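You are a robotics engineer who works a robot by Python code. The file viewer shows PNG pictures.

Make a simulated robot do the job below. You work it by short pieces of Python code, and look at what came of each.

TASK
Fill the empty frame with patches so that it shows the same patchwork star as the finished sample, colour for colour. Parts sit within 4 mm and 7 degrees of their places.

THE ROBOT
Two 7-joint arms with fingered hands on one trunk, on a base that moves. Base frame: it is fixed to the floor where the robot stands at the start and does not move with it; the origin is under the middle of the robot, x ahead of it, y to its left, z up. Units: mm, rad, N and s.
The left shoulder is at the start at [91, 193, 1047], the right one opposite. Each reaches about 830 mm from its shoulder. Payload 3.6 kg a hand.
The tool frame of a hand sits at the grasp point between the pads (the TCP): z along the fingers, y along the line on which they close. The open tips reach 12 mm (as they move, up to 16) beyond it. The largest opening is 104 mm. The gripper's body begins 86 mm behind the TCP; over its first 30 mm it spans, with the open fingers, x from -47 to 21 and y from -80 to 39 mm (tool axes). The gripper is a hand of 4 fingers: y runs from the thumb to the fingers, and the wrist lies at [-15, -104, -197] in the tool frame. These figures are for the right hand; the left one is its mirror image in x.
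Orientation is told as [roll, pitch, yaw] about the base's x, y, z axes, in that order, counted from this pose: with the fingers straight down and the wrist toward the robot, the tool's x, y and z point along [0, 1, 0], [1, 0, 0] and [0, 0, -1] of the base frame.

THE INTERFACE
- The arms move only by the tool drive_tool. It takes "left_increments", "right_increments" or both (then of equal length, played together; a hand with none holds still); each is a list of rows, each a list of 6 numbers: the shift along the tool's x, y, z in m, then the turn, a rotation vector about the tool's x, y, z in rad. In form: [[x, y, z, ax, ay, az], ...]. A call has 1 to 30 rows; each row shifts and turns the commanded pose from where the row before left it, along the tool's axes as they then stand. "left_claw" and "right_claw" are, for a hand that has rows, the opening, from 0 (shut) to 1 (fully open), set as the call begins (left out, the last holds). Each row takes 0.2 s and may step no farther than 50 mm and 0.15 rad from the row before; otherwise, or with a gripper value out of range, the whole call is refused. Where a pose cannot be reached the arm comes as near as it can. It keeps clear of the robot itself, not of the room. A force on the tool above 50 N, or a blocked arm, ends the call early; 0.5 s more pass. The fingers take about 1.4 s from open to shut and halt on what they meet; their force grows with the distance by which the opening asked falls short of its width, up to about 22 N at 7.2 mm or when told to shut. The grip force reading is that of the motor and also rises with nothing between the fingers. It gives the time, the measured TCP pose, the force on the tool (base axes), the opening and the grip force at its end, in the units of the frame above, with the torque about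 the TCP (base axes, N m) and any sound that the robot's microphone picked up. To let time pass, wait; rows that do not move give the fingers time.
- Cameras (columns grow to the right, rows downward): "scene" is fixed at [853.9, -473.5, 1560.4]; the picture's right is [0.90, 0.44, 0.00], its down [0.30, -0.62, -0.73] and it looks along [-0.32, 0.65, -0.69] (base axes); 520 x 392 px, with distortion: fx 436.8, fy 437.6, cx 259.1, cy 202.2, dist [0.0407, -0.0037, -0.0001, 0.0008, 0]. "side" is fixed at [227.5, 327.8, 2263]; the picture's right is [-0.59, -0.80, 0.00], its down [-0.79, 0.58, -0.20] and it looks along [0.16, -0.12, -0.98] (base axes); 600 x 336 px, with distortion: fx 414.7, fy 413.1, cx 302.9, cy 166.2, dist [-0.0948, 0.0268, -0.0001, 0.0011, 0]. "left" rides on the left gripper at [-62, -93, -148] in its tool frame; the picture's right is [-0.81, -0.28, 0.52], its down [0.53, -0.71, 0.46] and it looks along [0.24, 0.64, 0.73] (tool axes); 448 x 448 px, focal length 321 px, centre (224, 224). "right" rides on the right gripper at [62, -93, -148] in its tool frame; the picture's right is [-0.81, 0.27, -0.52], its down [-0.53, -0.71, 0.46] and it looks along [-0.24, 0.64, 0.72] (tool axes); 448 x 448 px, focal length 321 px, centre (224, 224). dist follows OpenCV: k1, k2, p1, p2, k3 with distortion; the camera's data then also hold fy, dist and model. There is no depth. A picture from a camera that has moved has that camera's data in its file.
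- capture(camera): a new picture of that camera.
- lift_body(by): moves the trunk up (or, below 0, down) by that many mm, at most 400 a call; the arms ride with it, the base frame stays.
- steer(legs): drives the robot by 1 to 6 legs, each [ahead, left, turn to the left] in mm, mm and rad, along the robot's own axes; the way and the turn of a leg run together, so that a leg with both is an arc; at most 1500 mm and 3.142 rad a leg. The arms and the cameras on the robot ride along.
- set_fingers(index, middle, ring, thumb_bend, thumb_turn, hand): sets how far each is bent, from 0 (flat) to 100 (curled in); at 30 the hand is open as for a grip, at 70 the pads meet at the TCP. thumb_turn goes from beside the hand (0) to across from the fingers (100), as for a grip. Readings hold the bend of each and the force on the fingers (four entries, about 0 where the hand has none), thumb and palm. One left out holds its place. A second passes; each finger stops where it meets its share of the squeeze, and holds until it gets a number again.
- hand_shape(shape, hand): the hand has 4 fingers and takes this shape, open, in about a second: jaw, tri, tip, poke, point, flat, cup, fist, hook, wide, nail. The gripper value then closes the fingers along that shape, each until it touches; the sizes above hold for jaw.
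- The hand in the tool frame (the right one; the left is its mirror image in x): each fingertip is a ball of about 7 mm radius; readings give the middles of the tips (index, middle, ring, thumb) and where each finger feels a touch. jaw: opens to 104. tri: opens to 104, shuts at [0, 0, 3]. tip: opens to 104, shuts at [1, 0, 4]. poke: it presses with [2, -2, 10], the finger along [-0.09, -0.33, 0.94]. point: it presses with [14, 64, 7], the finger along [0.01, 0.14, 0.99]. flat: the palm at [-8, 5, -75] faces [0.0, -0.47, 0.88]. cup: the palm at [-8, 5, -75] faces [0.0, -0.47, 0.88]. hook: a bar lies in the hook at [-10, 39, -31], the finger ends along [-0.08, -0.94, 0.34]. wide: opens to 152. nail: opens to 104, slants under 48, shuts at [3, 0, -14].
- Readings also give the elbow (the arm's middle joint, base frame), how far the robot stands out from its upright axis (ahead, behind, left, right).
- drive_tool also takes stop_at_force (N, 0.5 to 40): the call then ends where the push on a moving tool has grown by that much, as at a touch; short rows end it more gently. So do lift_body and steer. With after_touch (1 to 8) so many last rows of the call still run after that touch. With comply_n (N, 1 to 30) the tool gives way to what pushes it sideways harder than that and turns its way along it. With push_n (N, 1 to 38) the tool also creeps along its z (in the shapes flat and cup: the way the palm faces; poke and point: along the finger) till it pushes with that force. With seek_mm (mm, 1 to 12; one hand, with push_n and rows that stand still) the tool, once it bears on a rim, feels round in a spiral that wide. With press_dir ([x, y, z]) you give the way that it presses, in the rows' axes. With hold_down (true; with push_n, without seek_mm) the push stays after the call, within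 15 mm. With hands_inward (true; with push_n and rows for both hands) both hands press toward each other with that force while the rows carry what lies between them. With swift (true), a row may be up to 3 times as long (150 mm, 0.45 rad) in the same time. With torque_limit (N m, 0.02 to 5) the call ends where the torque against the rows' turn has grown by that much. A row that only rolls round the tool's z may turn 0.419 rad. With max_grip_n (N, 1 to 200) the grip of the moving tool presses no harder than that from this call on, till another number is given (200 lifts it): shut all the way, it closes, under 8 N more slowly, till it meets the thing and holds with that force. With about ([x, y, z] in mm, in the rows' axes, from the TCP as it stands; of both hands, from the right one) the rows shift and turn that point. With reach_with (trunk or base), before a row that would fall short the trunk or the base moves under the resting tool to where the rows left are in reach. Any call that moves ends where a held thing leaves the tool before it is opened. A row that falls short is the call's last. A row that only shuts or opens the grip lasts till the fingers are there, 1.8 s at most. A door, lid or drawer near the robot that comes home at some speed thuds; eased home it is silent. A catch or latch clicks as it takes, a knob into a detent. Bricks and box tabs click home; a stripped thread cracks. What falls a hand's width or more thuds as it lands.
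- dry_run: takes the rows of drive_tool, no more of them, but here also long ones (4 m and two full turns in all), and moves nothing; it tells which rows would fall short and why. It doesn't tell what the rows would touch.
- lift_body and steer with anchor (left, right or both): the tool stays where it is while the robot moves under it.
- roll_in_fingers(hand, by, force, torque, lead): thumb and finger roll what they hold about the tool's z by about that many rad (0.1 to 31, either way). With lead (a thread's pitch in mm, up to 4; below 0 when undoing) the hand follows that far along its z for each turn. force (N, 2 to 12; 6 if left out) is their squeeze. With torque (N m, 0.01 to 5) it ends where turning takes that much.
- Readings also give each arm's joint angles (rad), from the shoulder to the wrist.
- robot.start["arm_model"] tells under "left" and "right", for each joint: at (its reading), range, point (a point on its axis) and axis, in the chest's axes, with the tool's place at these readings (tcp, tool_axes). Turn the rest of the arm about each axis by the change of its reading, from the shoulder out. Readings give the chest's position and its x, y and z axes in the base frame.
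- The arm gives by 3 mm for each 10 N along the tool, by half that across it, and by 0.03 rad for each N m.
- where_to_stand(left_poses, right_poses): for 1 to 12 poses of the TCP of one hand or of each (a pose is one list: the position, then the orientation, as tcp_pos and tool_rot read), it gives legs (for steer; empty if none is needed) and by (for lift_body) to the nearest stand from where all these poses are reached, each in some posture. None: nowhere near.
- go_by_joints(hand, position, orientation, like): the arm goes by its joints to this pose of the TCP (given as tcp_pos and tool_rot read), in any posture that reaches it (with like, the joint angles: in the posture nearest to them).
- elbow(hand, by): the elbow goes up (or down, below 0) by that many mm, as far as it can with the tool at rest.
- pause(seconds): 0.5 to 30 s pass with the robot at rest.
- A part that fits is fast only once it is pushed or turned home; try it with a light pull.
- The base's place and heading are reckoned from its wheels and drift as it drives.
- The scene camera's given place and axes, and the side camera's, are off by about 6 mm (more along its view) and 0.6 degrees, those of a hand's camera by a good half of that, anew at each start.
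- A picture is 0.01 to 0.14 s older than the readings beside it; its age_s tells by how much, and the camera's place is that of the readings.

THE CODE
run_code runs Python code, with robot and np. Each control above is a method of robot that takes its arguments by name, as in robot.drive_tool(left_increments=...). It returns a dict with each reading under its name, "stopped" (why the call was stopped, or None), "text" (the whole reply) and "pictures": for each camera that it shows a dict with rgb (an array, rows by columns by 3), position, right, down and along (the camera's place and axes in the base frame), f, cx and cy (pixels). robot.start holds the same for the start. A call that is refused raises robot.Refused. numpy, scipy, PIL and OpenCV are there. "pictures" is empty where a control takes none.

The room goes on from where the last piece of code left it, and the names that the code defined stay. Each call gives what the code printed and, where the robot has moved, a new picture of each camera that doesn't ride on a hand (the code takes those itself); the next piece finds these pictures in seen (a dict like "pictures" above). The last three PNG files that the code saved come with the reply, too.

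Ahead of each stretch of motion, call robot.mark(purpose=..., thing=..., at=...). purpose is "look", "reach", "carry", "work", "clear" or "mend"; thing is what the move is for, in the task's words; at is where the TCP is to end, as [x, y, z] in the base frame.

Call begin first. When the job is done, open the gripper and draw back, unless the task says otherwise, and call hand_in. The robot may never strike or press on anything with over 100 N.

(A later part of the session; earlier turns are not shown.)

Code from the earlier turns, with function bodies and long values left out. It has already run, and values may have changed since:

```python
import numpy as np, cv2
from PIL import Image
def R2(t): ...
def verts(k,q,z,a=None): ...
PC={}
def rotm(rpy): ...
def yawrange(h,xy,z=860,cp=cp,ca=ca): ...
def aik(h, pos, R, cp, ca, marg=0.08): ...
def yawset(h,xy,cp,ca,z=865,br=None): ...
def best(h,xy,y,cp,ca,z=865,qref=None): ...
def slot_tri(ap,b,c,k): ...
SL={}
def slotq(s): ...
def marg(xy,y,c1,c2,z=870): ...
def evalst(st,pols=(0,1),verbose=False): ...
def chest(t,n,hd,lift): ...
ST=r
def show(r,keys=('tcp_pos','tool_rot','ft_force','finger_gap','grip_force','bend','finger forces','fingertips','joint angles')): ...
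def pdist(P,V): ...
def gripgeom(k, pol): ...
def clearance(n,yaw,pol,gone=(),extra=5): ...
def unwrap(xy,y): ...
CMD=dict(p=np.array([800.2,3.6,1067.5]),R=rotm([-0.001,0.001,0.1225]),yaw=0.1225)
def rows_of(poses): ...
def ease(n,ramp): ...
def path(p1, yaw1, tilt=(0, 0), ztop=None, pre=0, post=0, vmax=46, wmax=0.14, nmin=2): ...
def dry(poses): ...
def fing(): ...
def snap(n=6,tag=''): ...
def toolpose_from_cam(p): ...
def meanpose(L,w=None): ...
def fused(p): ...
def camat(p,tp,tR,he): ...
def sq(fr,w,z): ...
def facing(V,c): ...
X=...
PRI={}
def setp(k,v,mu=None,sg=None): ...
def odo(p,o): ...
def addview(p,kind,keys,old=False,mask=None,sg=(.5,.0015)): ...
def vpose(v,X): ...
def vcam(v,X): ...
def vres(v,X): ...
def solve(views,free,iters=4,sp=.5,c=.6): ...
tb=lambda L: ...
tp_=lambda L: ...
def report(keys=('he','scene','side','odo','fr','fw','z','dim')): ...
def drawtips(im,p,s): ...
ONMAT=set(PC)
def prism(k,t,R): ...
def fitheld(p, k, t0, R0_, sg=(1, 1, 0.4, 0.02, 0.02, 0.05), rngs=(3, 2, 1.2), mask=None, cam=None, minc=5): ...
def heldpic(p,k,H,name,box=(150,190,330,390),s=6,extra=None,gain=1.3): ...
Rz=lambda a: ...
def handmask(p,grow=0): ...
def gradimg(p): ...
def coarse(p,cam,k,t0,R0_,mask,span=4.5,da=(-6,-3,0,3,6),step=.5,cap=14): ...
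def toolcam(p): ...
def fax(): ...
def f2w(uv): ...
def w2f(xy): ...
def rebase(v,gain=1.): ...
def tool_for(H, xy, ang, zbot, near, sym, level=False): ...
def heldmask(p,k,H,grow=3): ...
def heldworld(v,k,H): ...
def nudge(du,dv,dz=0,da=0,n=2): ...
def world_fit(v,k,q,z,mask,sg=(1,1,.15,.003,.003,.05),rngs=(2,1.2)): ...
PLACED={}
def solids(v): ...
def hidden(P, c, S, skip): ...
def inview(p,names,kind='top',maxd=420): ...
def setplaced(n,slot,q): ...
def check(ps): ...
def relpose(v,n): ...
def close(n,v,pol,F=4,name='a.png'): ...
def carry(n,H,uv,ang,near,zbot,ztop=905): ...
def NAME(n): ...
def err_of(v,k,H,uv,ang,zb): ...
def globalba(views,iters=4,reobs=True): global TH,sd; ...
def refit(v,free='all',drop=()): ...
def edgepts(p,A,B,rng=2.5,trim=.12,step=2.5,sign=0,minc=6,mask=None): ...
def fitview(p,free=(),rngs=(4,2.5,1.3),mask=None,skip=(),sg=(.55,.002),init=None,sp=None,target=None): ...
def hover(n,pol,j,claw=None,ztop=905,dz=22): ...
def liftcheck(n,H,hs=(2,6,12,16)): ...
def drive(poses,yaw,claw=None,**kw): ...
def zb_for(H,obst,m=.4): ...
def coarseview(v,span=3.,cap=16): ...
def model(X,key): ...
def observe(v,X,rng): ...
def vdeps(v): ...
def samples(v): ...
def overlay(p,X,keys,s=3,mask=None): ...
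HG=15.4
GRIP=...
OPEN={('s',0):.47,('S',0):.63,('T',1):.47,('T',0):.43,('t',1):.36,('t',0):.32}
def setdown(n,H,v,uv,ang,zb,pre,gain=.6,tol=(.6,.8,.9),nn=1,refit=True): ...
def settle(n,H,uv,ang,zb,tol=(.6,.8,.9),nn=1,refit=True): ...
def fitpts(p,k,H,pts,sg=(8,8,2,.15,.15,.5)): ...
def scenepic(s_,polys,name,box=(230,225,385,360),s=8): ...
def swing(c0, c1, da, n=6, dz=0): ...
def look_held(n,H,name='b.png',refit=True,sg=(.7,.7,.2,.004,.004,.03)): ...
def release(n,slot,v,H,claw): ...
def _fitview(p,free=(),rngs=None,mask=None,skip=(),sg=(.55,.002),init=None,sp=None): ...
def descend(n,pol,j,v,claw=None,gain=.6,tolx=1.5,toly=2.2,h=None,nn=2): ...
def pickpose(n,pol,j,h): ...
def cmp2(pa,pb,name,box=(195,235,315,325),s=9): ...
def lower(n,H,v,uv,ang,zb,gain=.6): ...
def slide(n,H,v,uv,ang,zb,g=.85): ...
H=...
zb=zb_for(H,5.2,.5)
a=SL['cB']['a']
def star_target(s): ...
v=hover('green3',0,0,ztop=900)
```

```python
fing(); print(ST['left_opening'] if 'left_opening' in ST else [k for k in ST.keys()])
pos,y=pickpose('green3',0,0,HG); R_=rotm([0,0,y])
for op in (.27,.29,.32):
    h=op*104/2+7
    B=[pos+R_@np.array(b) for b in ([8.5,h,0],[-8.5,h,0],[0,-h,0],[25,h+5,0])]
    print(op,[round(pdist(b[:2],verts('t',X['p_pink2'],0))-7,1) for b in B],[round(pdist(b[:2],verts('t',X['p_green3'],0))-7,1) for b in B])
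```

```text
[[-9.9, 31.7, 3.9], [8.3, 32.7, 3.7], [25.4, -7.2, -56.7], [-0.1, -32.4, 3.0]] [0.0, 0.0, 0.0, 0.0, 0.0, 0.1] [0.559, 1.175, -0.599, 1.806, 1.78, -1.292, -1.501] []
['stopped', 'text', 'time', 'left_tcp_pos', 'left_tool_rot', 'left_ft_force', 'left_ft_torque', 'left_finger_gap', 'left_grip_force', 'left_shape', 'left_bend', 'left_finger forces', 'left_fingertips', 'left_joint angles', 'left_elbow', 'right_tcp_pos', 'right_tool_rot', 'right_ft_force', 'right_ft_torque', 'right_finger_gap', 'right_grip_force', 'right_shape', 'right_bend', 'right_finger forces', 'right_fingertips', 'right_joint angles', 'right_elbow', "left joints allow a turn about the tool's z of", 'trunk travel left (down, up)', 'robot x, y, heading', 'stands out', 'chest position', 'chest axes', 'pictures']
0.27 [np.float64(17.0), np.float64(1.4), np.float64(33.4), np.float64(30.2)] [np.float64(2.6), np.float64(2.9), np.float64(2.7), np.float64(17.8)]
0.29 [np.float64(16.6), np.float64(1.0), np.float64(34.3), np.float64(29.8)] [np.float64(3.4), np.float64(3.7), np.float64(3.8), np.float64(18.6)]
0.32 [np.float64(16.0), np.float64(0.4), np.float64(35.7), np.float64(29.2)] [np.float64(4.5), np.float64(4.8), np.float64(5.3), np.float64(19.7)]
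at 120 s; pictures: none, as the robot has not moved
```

```python
g0=GRIP[('t',0)].copy(); GRIP[('t',0)]=np.array([-.4,-1.8])
v=descend('green3',0,0,v,claw=.28)
GRIP[('t',0)]=g0
Image.fromarray(overlay(vcam(v,X),X,v['keys'],s=2)).save('a.png'); fing()
```

```text
t 121.3 cmd [577.    76.73 863.92] off [ 1.1   0.67 -0.22] mrad [ 0.  0. -6.] F [0.0, 0.7, 0.6] gap 29.2 grip 0.1
coarse 13.8 [0.5 0. ] 0.0
view 78 n 254 med 0.18 p80 0.35 dev [-0.16 -0.02  0.8 ] [ 2.  -0.6  0.9] sd [0.15 0.15 0.21] vs cmd [ 0.32 -0.25  0.85] [ 2.  2. -6.]
  patch in tool [-0.62 -1.98  5.57] err [-0.14 -0.18  1.16] [0.0, 0.0, 0.0, 0.0, 0.1, 0.0]
t 121.8 cmd [576.9   76.88 863.22] off [-1.4   0.32 -0.32] mrad [ 0.  0. -6.] F [-0.2, 0.5, -0.3] gap 29.4 grip 0.0
coarse 14.0 [0. 0.] 0.0
view 79 n 258 med 0.17 p80 0.35 dev [ 1.21 -0.65  0.78] [2.1 0.2 0.1] sd [0.15 0.14 0.21] vs cmd [ 0.32 -0.36  0.81] [ 1.  2. -7.]
  patch in tool [-0.61 -1.88  4.83] err [-0.09 -0.08  0.42] [0.0, 0.0, 0.0, 0.0, 0.0, 0.1]
[[-9.3, 22.2, 4.1], [9.0, 22.2, 4.8], [24.5, -6.8, -55.3], [0.2, -22.7, 2.5]] [0.0, 0.0, 0.0, 0.0, 0.0, 0.1] [0.545, 1.136, -0.618, 1.763, 1.749, -1.274, -1.536] []
at 122 s; pictures: scene, side, a.png
```

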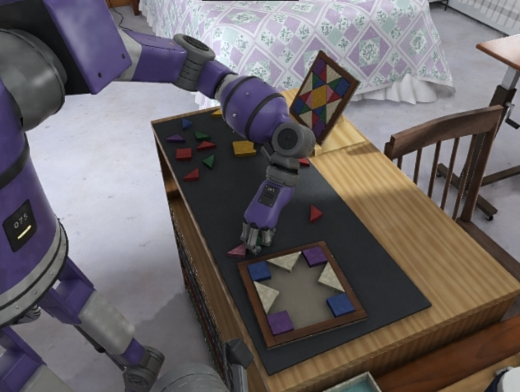

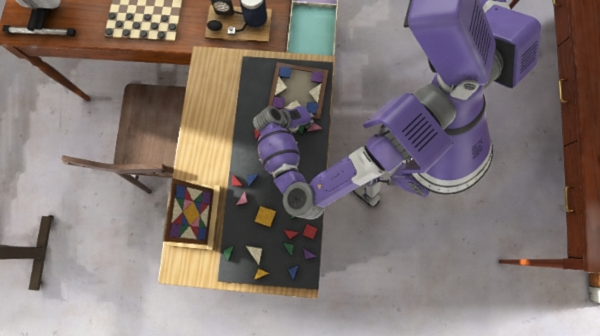

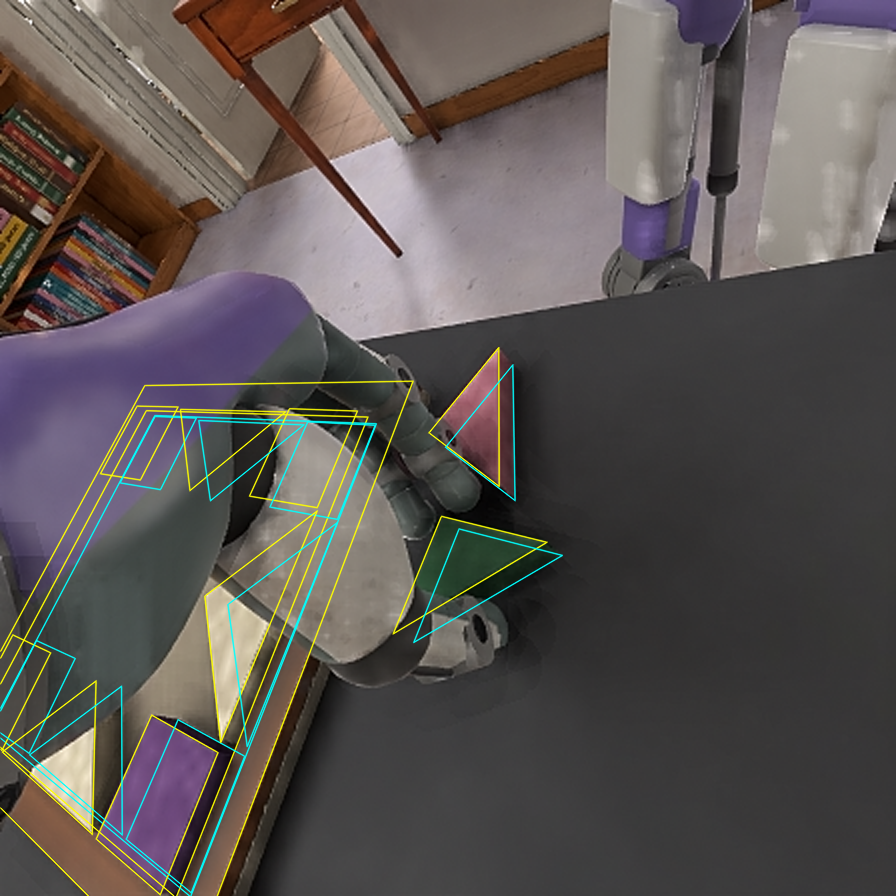

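```python
H=close('green3',v,0)
uv,pre=star_target('gT'); print(uv,pre,SL['gT'], zb_for(H,11,.45))
```

```text
t 122.9 cmd [577.13  76.63 863.79] off [-1.63  0.77 -0.89] mrad [-1. -2. -1.] F [-0.2, 0.1, 0.3] gap 17.8 grip 3.2
[[-9.3, 15.5, 3.4], [9.2, 16.9, 4.7], [24.9, -7.8, -58.1], [-0.4, -17.0, 2.6]] [2.0, 1.3, 0.0, 0.0, 3.0, 0.0] [0.545, 1.136, -0.618, 1.763, 1.749, -1.274, -1.536] [('left_touch', [[-5.0, 10.9, 3.8], [5.2, 13.4, 3.4], None, [0.2, -11.1, 2.9]])]
view 80 n 186 med 0.17 p80 0.4 dev [ 1.28 -0.69  0.71] [ 1.6  0.4 -0.4] sd [0.16 0.15 0.22] vs cmd [0.1  0.02 0.15] [ 0.  1. -3.]
coarse 8.1 [0.5 0. ] 0.0
held n [(0, 0, 4), (0, 1, 13), (1, 1, 13), (0, 2, 14)] med 0.16 shift [ 0.44 -0.17  0.02] deg [-0.06  0.01 -0.03] sd [0.14 0.17 0.15] [0.17 0.17 0.53]
in hand [ 0.33 -2.05  4.76]
[27.27 54.23] [-1.2 -3.3] {'k': 't', 'uv': array([26.67, 53.33]), 'a': np.float64(-2.3561944901923453), 'V': array([[40., 40.],
       [40., 80.],
       [ 0., 40.]]), 'col': 'green'} 8.405034273314712
at 123 s; pictures: scene, side, a.png
```

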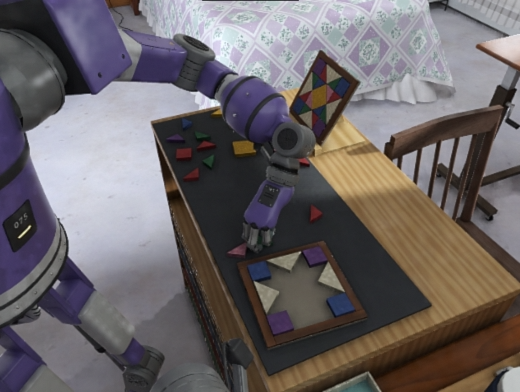

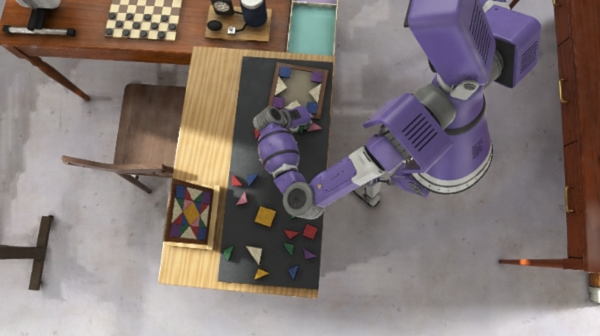

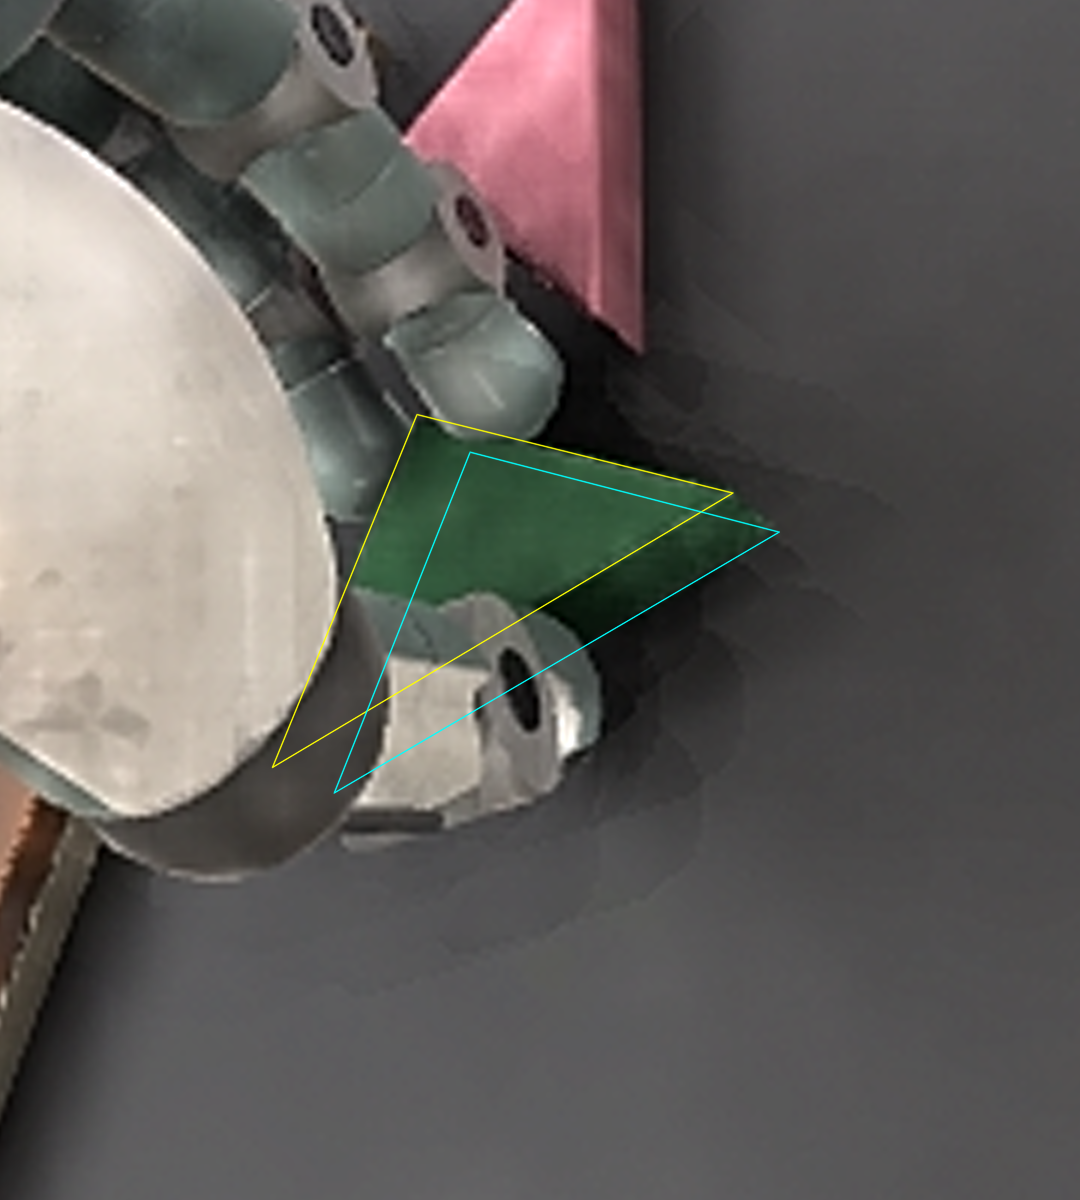

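```python
n='green3'; s='gT'; a=SL[s]['a']
carry(n,H,uv+pre,a,-91,X['z'][2]+15,ztop=897)
v,H=look_held(n,H); print(H[0], err_of(v,'t',H,uv+pre,a,15))
```

```text
t 125.2 cmd [751.9   15.36 885.04] off [ 1.5  -0.06  2.06] mrad [ 0.  1. -4.] F [-0.2, -0.3, -0.2] gap 16.8 grip 3.7
[[-9.3, 15.5, 3.4], [8.7, 15.8, 3.9], [24.8, -6.2, -62.0], [-0.4, -17.0, 2.6]] [2.3, 2.0, 0.0, 0.0, 3.9, 0.1] [1.072, 0.634, -0.759, 1.206, 1.552, -1.478, -1.431] [('left_touch', [[-4.9, 11.3, 3.8], [5.4, 11.9, 4.6], None, [0.0, -11.1, 2.8]])]
view 81 n 545 med 0.17 p80 0.36 dev [ 0.34 -0.17  1.2 ] [ 3.7 -1.8  4.7] sd [0.05 0.06 0.14] vs cmd [ 0.97 -0.93  3.37] [3. 1. 1.]
held n [(0, 0, 4), (0, 1, 13), (1, 1, 14), (0, 2, 14)] med 0.23 shift [-0.19 -0.18  0.03] deg [-0.2   0.03 -0.37] sd [0.14 0.18 0.19] [0.22 0.23 0.51]
held: uv [27.14 50.98] ang -134.59 underside over floor [18.38 18.37 18.26] tcp over floor 34.11
[ 0.14 -2.24  4.79] [-1.06 -0.04 -3.34 -0.41]
at 125 s; pictures: scene, side, b.png
```

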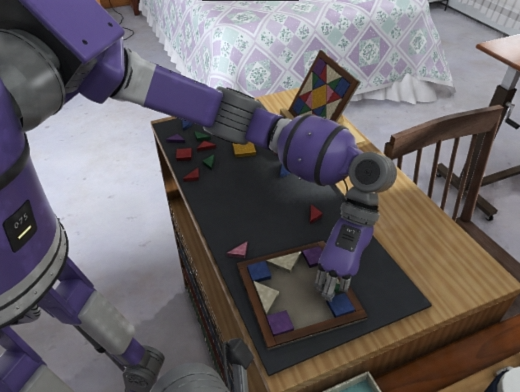

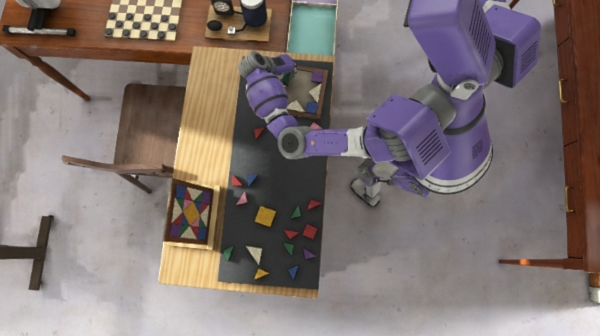

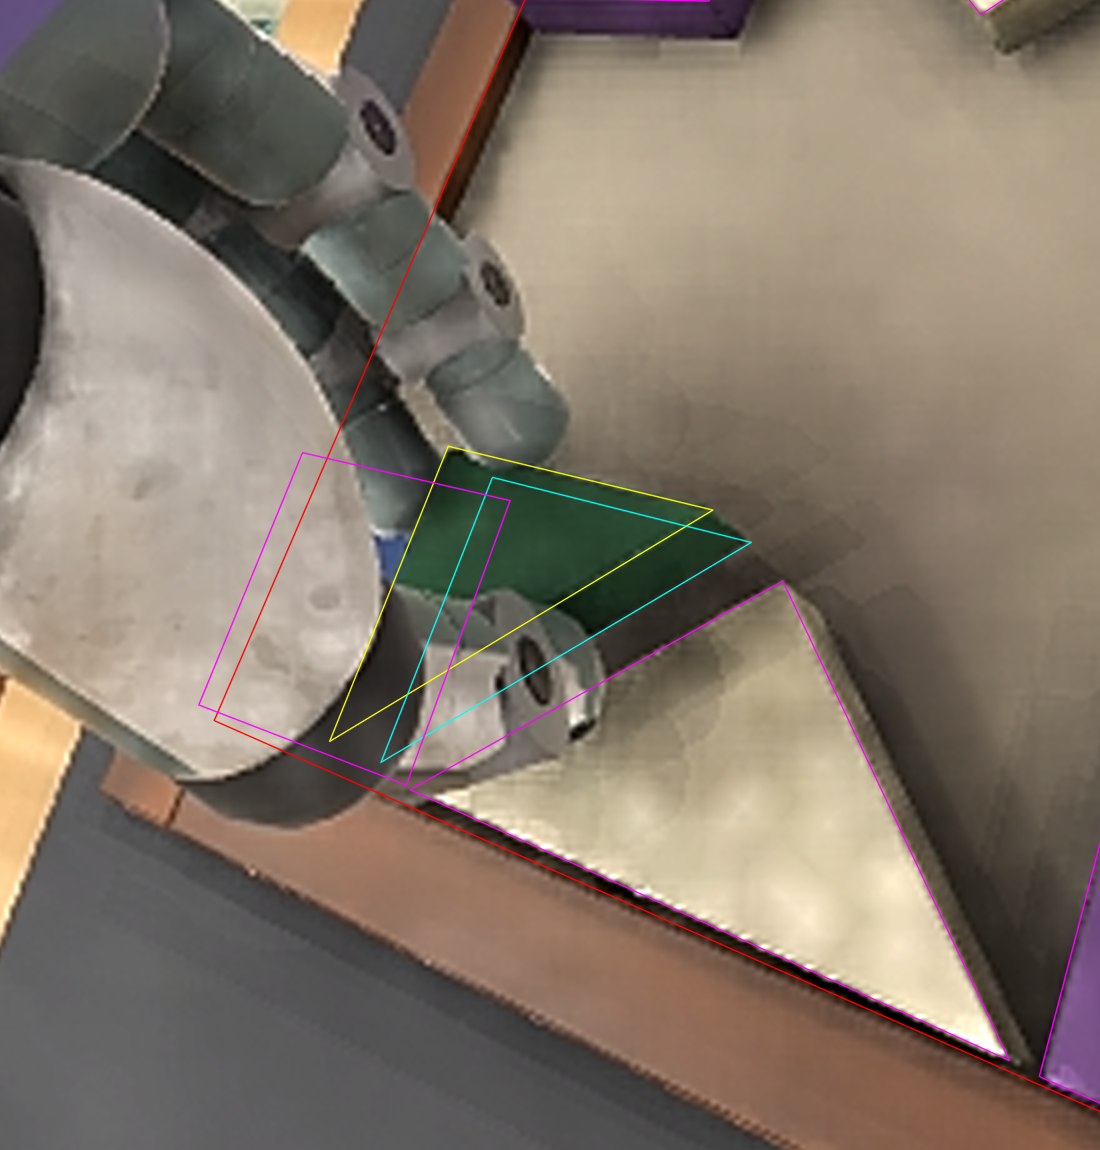

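```python
def polygap(A,B):
    # signed separation of two convex polygons (SAT)
    best=-1e9
    for P,Q in((A,B),(B,A)):
        c=P.mean(0)
        for i in range(len(P)):
            e=P[(i+1)%len(P)]-P[i]; nrm=np.array([e[1],-e[0]])/np.linalg.norm(e)
            if (P[i]-c)@nrm<0: nrm=-nrm
            best=max(best,((Q-P[i])@nrm).min())
    return best
def gaps(k,uv,ang,lim=5):
    A=verts(k,np.r_[f2w(np.array(uv))[:2],X['fr'][2]+ang],0)[:,:2]
    o={m:round(float(polygap(A,verts(PC[m]['k'],X['q_'+m],0)[:,:2])),1) for m in PLACED}
    o={m:g for m,g in o.items() if g<lim}; o['rim']=round(float(80.4-np.abs(np.array([w2f(p) for p in A])).max()),1); return o
print(gaps('t',uv,a),gaps('t',uv+pre,a))
zb=zb_for(H,11,.45); print(zb)
v=lower(n,H,v,uv+pre,a,zb+.3)
```

```text
{'blueS2': 0.2, 'cream2': -0.5, 'rim': 0.7} {'blueS2': 1.4, 'cream2': 1.0, 'rim': 4.0}
8.370519617665257
t 126.2 cmd [752.07  15.2  878.75] off [ 0.23  0.   -1.15] mrad [0. 0. 3.] F [0.4, 0.8, 3.3] gap 16.8 grip 4.3
view 82 n 547 med 0.18 p80 0.35 dev [-0.27 -0.26  1.28] [ 4.9 -3.6  4.4] sd [0.04 0.06 0.13] vs cmd [ 0.2  -0.14  0.54] [ 5. -3.  7.]
held: uv [26.3  51.06] ang -134.61 underside over floor [9.24 9.4  9.04] tcp over floor 24.99
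  err [-0.22 -0.11 -0.55 -0.39] [2.5, 1.9, 0.0, 0.0, 6.9, 0.1] [[-5.3, 11.0, 4.4], [5.3, 12.3, 4.5], None, [-2.4, -14.7, 7.5]]
at 126 s; pictures: scene, side, b.png
```

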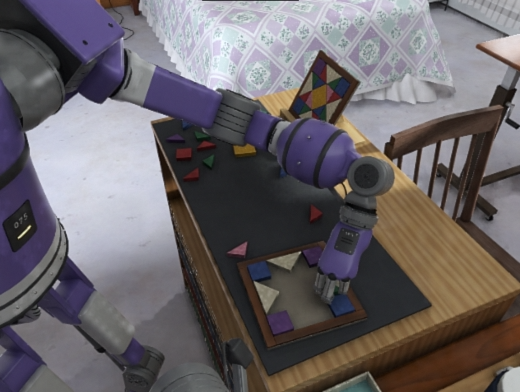

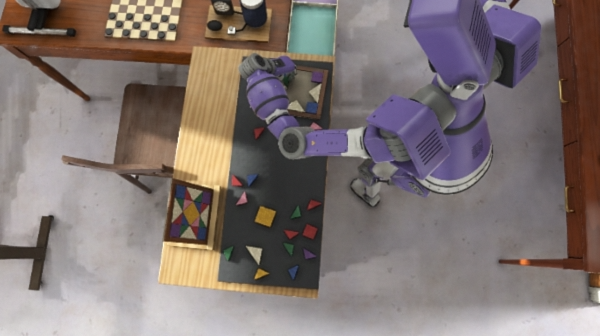

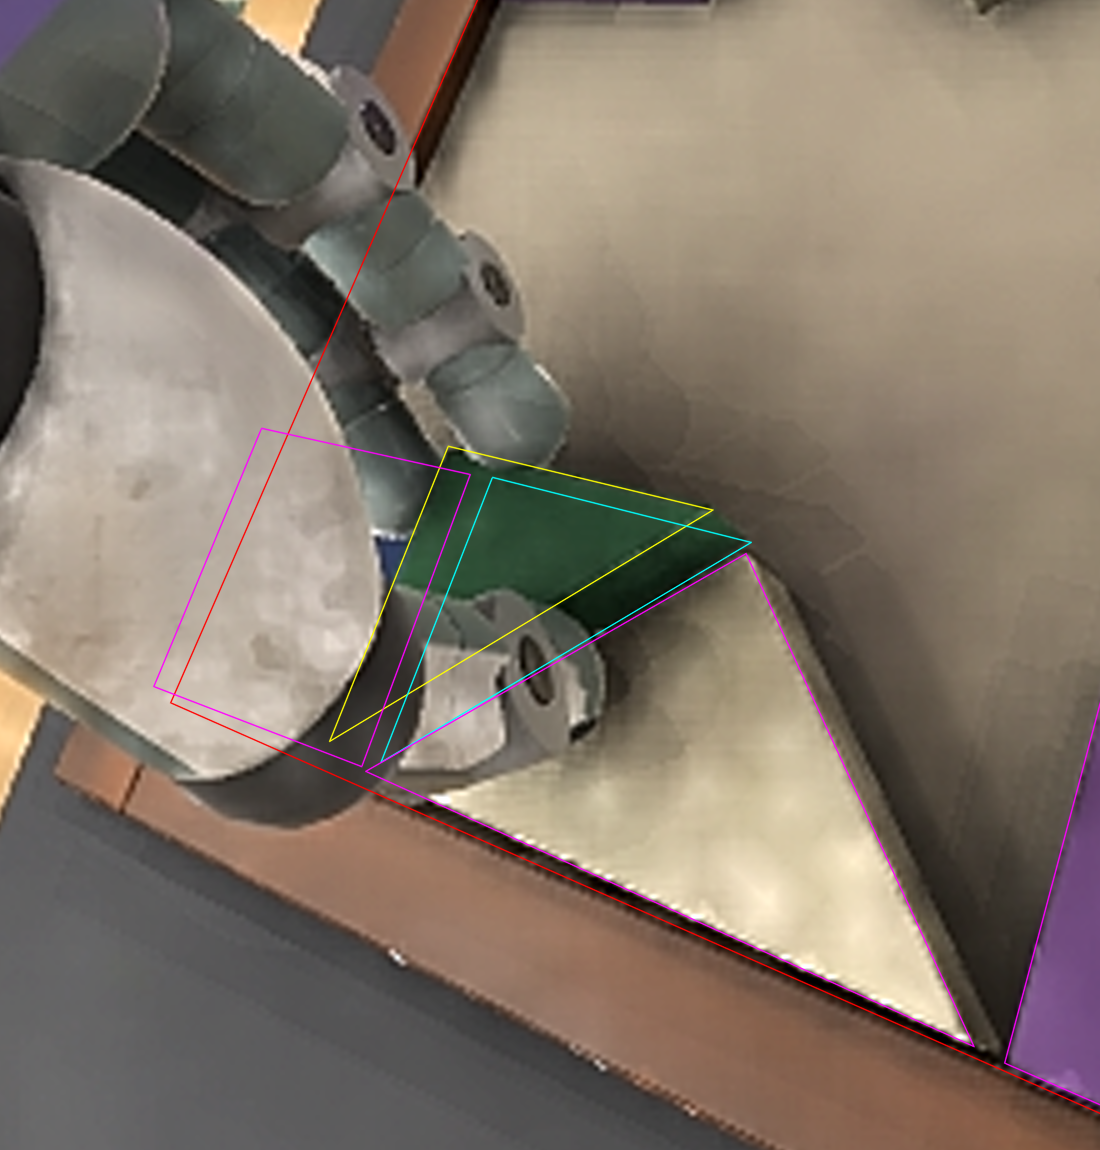

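```python
e=err_of(v,'t',H,uv,a,zb); print(e)
p0=CMD['p'].copy(); u_,v_=fax(); d=np.r_[(.85*e[0])*u_+(.88*e[1])*v_]
drive([(p0+np.r_[d*f,dz],CMD['R']) for f,dz in[(.15,1.0),(.6,1.1),(1,1.1)]],CMD['yaw'])
v,H=look_held(n,H,refit=True); print(err_of(v,'t',H,uv,a,zb)); fing()
```

```text
[ 0.98  3.19 -0.85 -0.39]
t 127.1 cmd [754.66  16.55 879.85] off [-1.56  0.15 -1.05] mrad [0. 2. 3.] F [-0.5, 1.1, 0.9] gap 17.0 grip 3.8
view 83 n 546 med 0.18 p80 0.4 dev [ 0.12 -0.13  0.44] [ 2.  -2.9  3. ] sd [0.04 0.06 0.14] vs cmd [-0.85 -1.07 -0.97] [ 2. -1.  6.]
held n [(0, 0, 4), (0, 1, 13), (1, 1, 14), (0, 2, 14)] med 0.13 shift [-0.05 -0.11 -0.  ] deg [-0.06  0.03 -0.42] sd [0.14 0.17 0.19] [0.22 0.22 0.49]
held: uv [26.97 52.44] ang -134.24 underside over floor [8.89 8.89 8.64] tcp over floor 24.58
[ 0.31  1.79 -0.44 -0.76]
[[-9.3, 15.5, 3.4], [8.7, 15.8, 3.9], [24.8, -6.2, -62.0], [-0.4, -17.0, 2.6]] [2.4, 1.9, 0.0, 0.0, 4.5, 0.1] [1.066, 0.621, -0.761, 1.178, 1.545, -1.468, -1.457] [('left_touch', [[-4.5, 11.3, 4.4], [5.8, 11.1, 4.0], None, [-0.4, -11.6, 4.0]])]
at 127 s; pictures: scene, side, b.png
```

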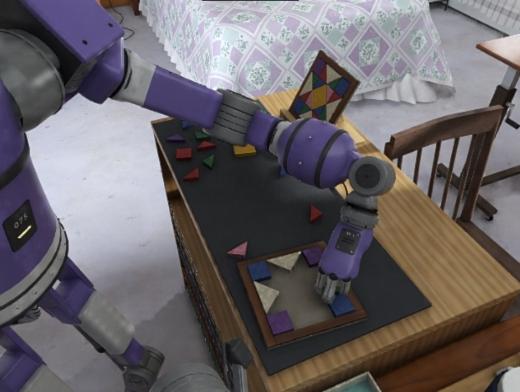

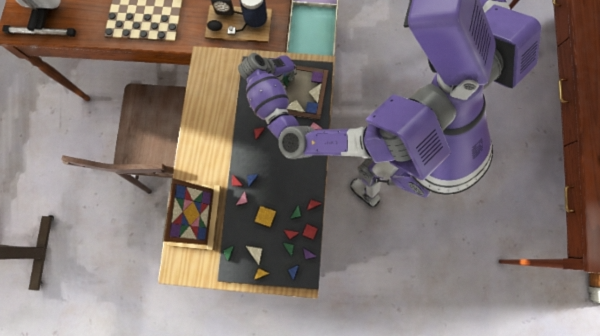

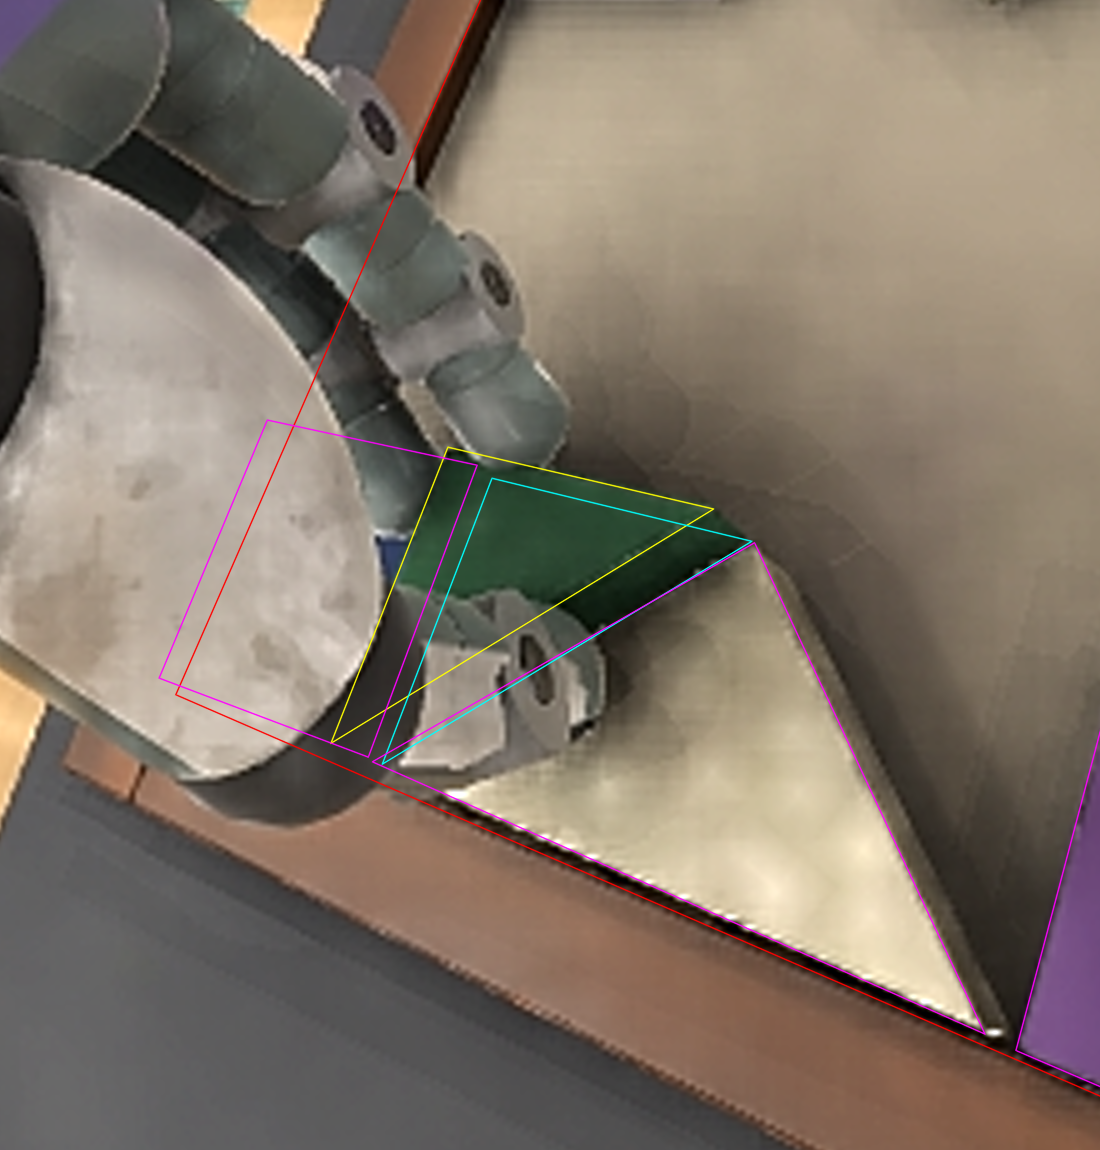

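```python
def refit_placed(names,n=None,H=None,sd=(1.,1.,.03)):
    for m in names: PRI['q_'+m][0][:]=X['q_'+m]; PRI['q_'+m][1][:]=sd
    p=snap(6,'refit'); kw={} if n is None else dict(mask=heldmask(p,PC[n]['k'],H))
    v=fitview(p,free=['q_'+m for m in names],skip=tuple(ONMAT),sg=(.7,.0025),**kw)
    for m in names:
        q=X['q_'+m]; PRI['q_'+m][0][:]=q; PRI['q_'+m][1][:]=[.7,.7,.02]; sl=PLACED[m] if isinstance(PLACED,dict) else None
        print(m,w2f(q),round((np.degrees(q[2]-X['fr'][2])+22.5)%45-22.5,1),v['sd']['q_'+m])
    return v
print(type(PLACED),PLACED)
v=refit_placed(['cream2'],n,H); print(gaps('t',uv,a)); print(err_of(v,'t',H,uv,a,zb))
```

```text
<class 'dict'> {'purple2': 'sBR', 'purple1': 'sTL', 'blueS1': 'sBL', 'blueS2': 'sTR', 'cream2': 'cT', 'cream3': 'cL', 'cream1': 'cB'}
coarse 20.2 [0.5 0. ] 0.0
view 84 n 546 med 0.16 p80 0.39 dev [ 0.15 -0.05  0.61] [ 2.7 -3.3  3.4] sd [0.04 0.07 0.15] vs cmd [-0.82 -0.98 -0.8 ] [ 3. -1.  6.]
cream2 [ 0.47 66.  ] -0.4 [0.09 0.13 0.  ]
{'blueS2': 0.2, 'cream2': -0.2, 'rim': 0.7}
[ 0.36  1.7  -0.61 -0.79]
at 127 s; pictures: none, as the robot has not moved
```

```python
nudge(.3,1.4,.4,-.5,n=2)
v,H=look_held(n,H,refit=True); print(err_of(v,'t',H,uv,a,zb)); fing()
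```

```text
t 127.8 cmd [755.88  17.31 880.25] off [-1.08  0.89 -1.95] mrad [-9. -6.  2.] F [0.7, 0.1, -0.5] gap 17.0 grip 3.9
view 85 n 540 med 0.21 p80 0.43 dev [ 0.35 -0.94  0.84] [ 3.7 -2.3  1.2] sd [0.04 0.06 0.14] vs cmd [-0.77 -0.41 -0.83] [-5. -6.  5.]
held n [(0, 0, 4), (0, 1, 13), (1, 1, 14), (0, 2, 14)] med 0.31 shift [0.16 0.15 0.05] deg [-0.2  -0.01 -0.25] sd [0.15 0.19 0.19] [0.22 0.23 0.56]
held: uv [27.26 54.32] ang -134.54 underside over floor [9.56 9.41 8.88] tcp over floor 25.12
[ 0.07 -0.1  -0.91 -0.46]
[[-9.3, 15.5, 3.4], [8.7, 15.8, 3.9], [24.8, -6.2, -62.0], [-0.4, -17.0, 2.6]] [2.4, 1.9, 0.0, 0.0, 4.0, 0.1] [1.072, 0.618, -0.757, 1.161, 1.552, -1.475, -1.48] [('left_touch', [[-4.7, 10.7, 3.6], [4.5, 12.0, 4.4], None, [-0.3, -11.4, 3.4]])]
at 128 s; pictures: scene, side, b.png
```

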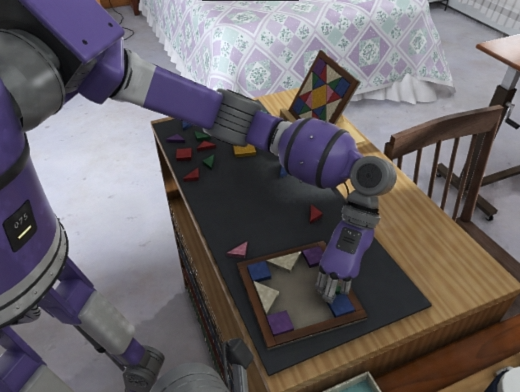

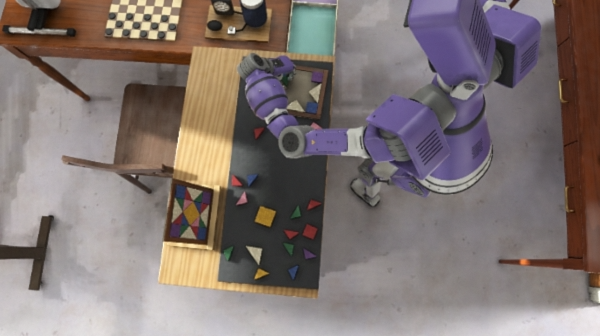

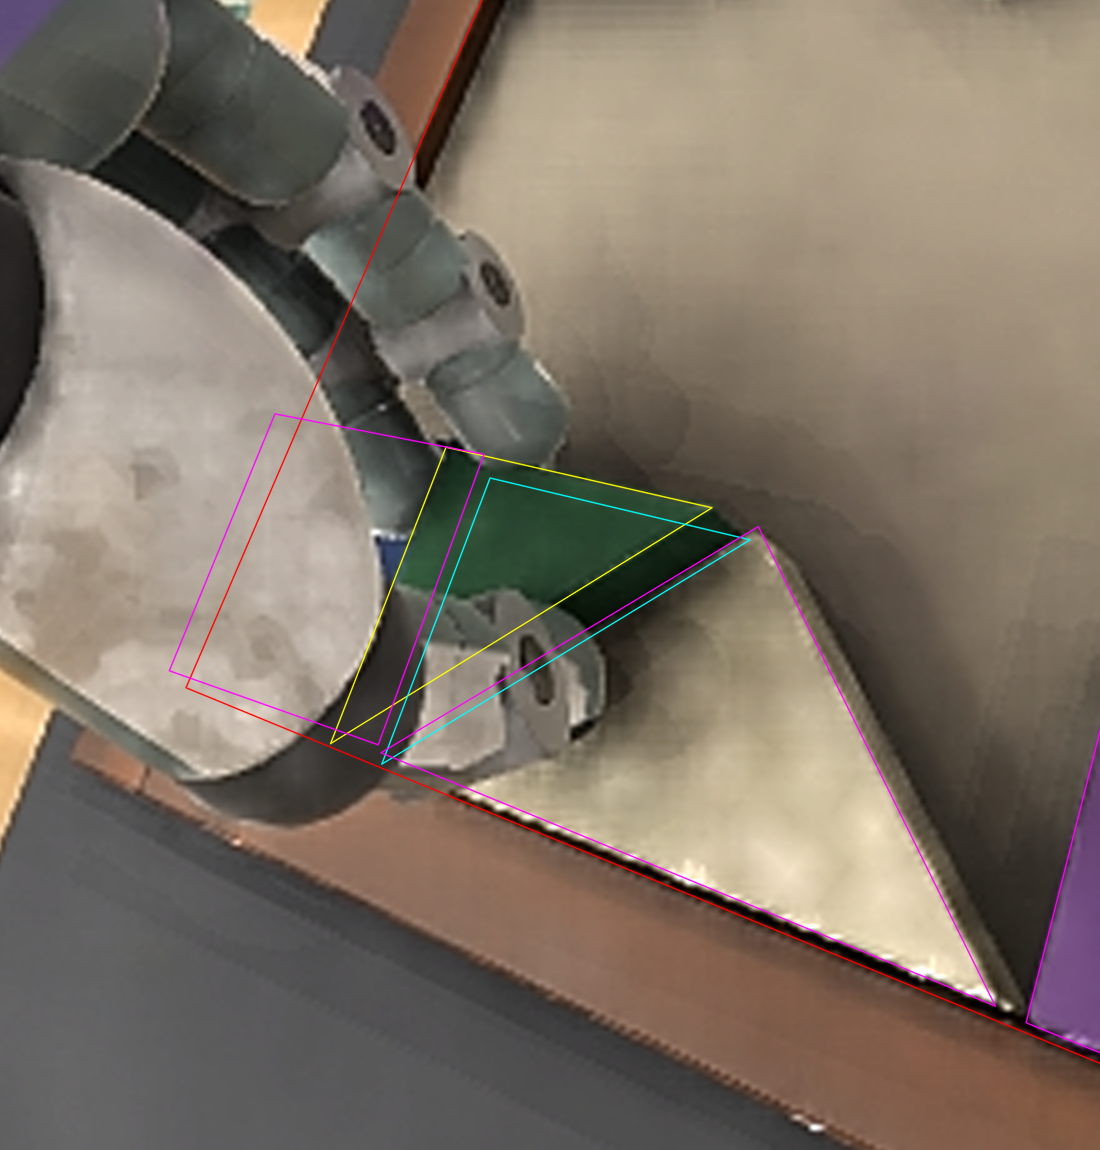

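```python
v=release(n,s,v,H,.27); fing()
v=refit_placed(['cream2','green3'])
```

```text
t 128.9 cmd [755.88  17.31 880.25] off [-1.08  0.79 -1.95] mrad [-7. -6.  2.] F [-1.1, 0.3, 0.6] gap 25.3 grip 0.0
coarse 13.1 [-0.5 -1.5] 1.5
view 86 n 554 med 0.18 p80 0.39 dev [ 0.45 -0.93  0.81] [ 2.4 -2.   1.5] sd [0.04 0.06 0.14] vs cmd [-0.68 -0.49 -0.9 ] [-5. -6.  5.]
PLACED green3 gT [27.23 52.72] off [ 0.57 -0.61] 1.1 [1.07 1.06 0.01] [0.0, 0.1, 0.0, 0.1, 0.1, 0.1]
[[-9.1, 19.4, 4.0], [8.7, 20.0, 3.7], [24.8, -6.2, -62.0], [-0.1, -22.3, 3.3]] [0.0, 0.1, 0.0, 0.1, 0.1, 0.1] [1.072, 0.618, -0.759, 1.161, 1.552, -1.473, -1.48] []
coarse 20.1 [0.  0.5] 0.0
coarse 13.4 [ 0.5 -0.5] 0.0
view 87 n 559 med 0.15 p80 0.33 dev [ 0.46 -0.81  0.83] [ 2.1 -1.9  2.2] sd [0.04 0.07 0.15] vs cmd [-0.13  0.02 -0.16] [-1. -1.  2.]
cream2 [-0.08 66.53] 0.5 [0.09 0.13 0.  ]
green3 [27.23 52.72] 0.9 [0.72 0.71 0.01]
at 129 s; pictures: scene, side, c.png
```

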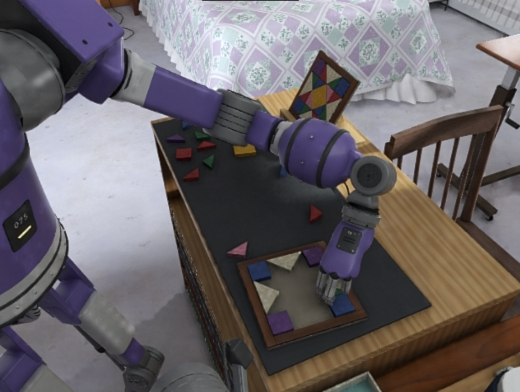

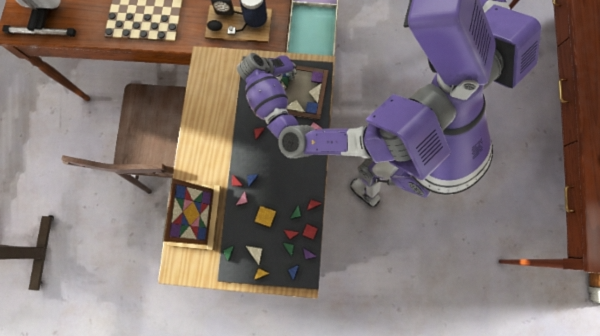

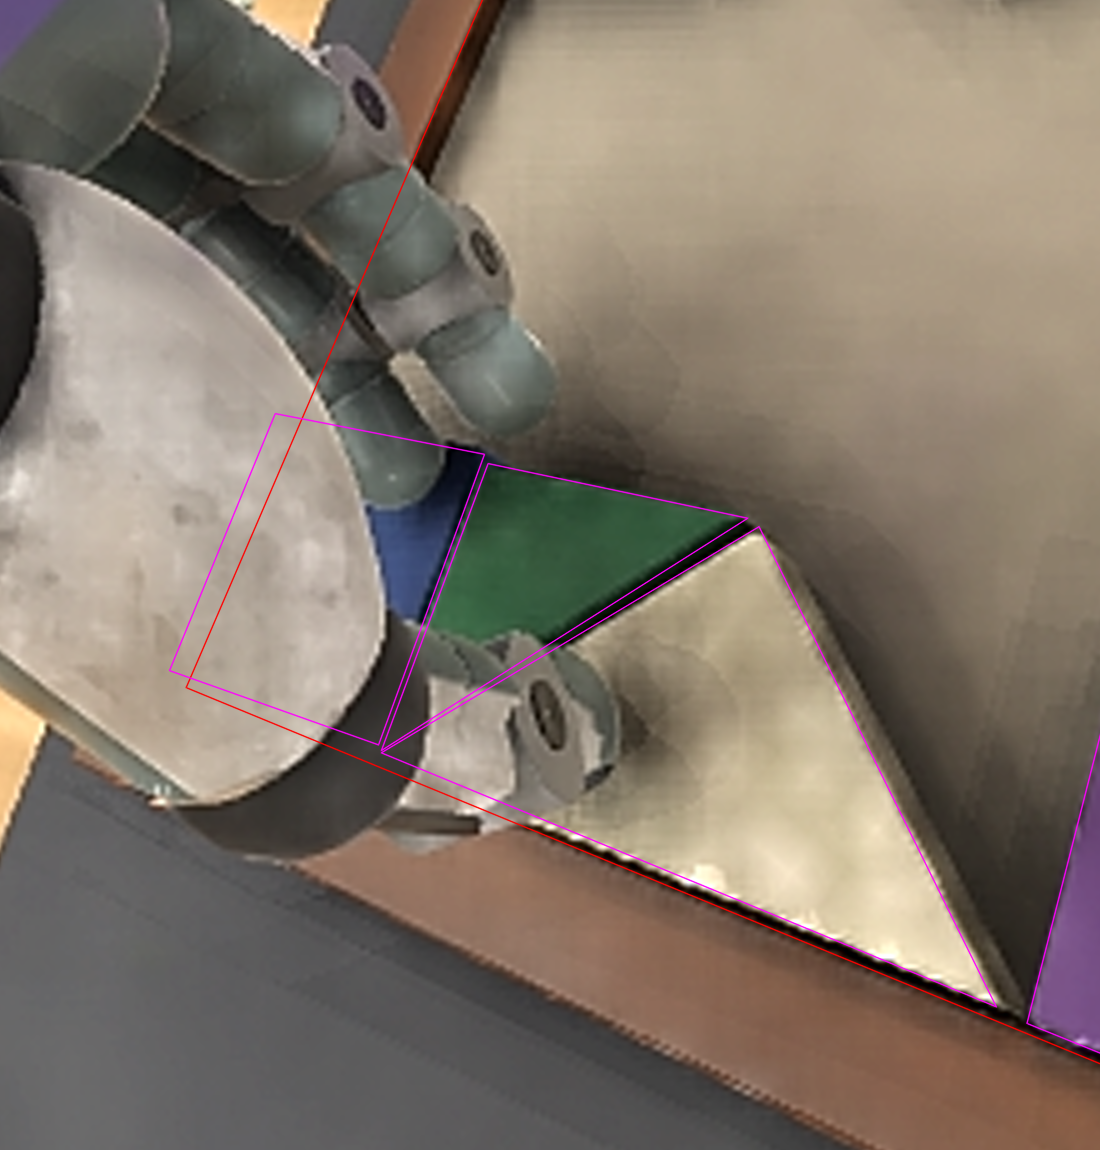

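```python
LOW=13.6
n='red2'; print(clearance(n,pickpose(n,0,0,HG)[1],0,gone=tuple(PLACED)))
v=hover(n,0,0,claw=.32,ztop=900)
```

```text
(np.float64(66.6), 'frame')
t 133.1 cmd [655.09 207.58 885.62] off [ 0.01  1.42 -1.12] mrad [ 3. -1. -7.] F [-0.7, 0.3, -0.8] gap 30.6 grip 0.2
coarse 16.3 [0.5 0.5] 0.0
view 88 n 181 med 0.2 p80 0.37 dev [ 0.38 -0.35  0.25] [-0.2  0.6  2.5] sd [0.28 0.11 0.36] vs cmd [ 0.21  1.06 -0.67] [ 3. -1. -5.]
red2 [652.86 207.47   0.34] in tool [-0.38 -2.72 25.73] [0.145, 1.251, -0.269, 1.939, 0.606, -0.85, 0.894] [281.7, 251.6, 1164.8]
at 133 s; pictures: scene, side, a.png
```

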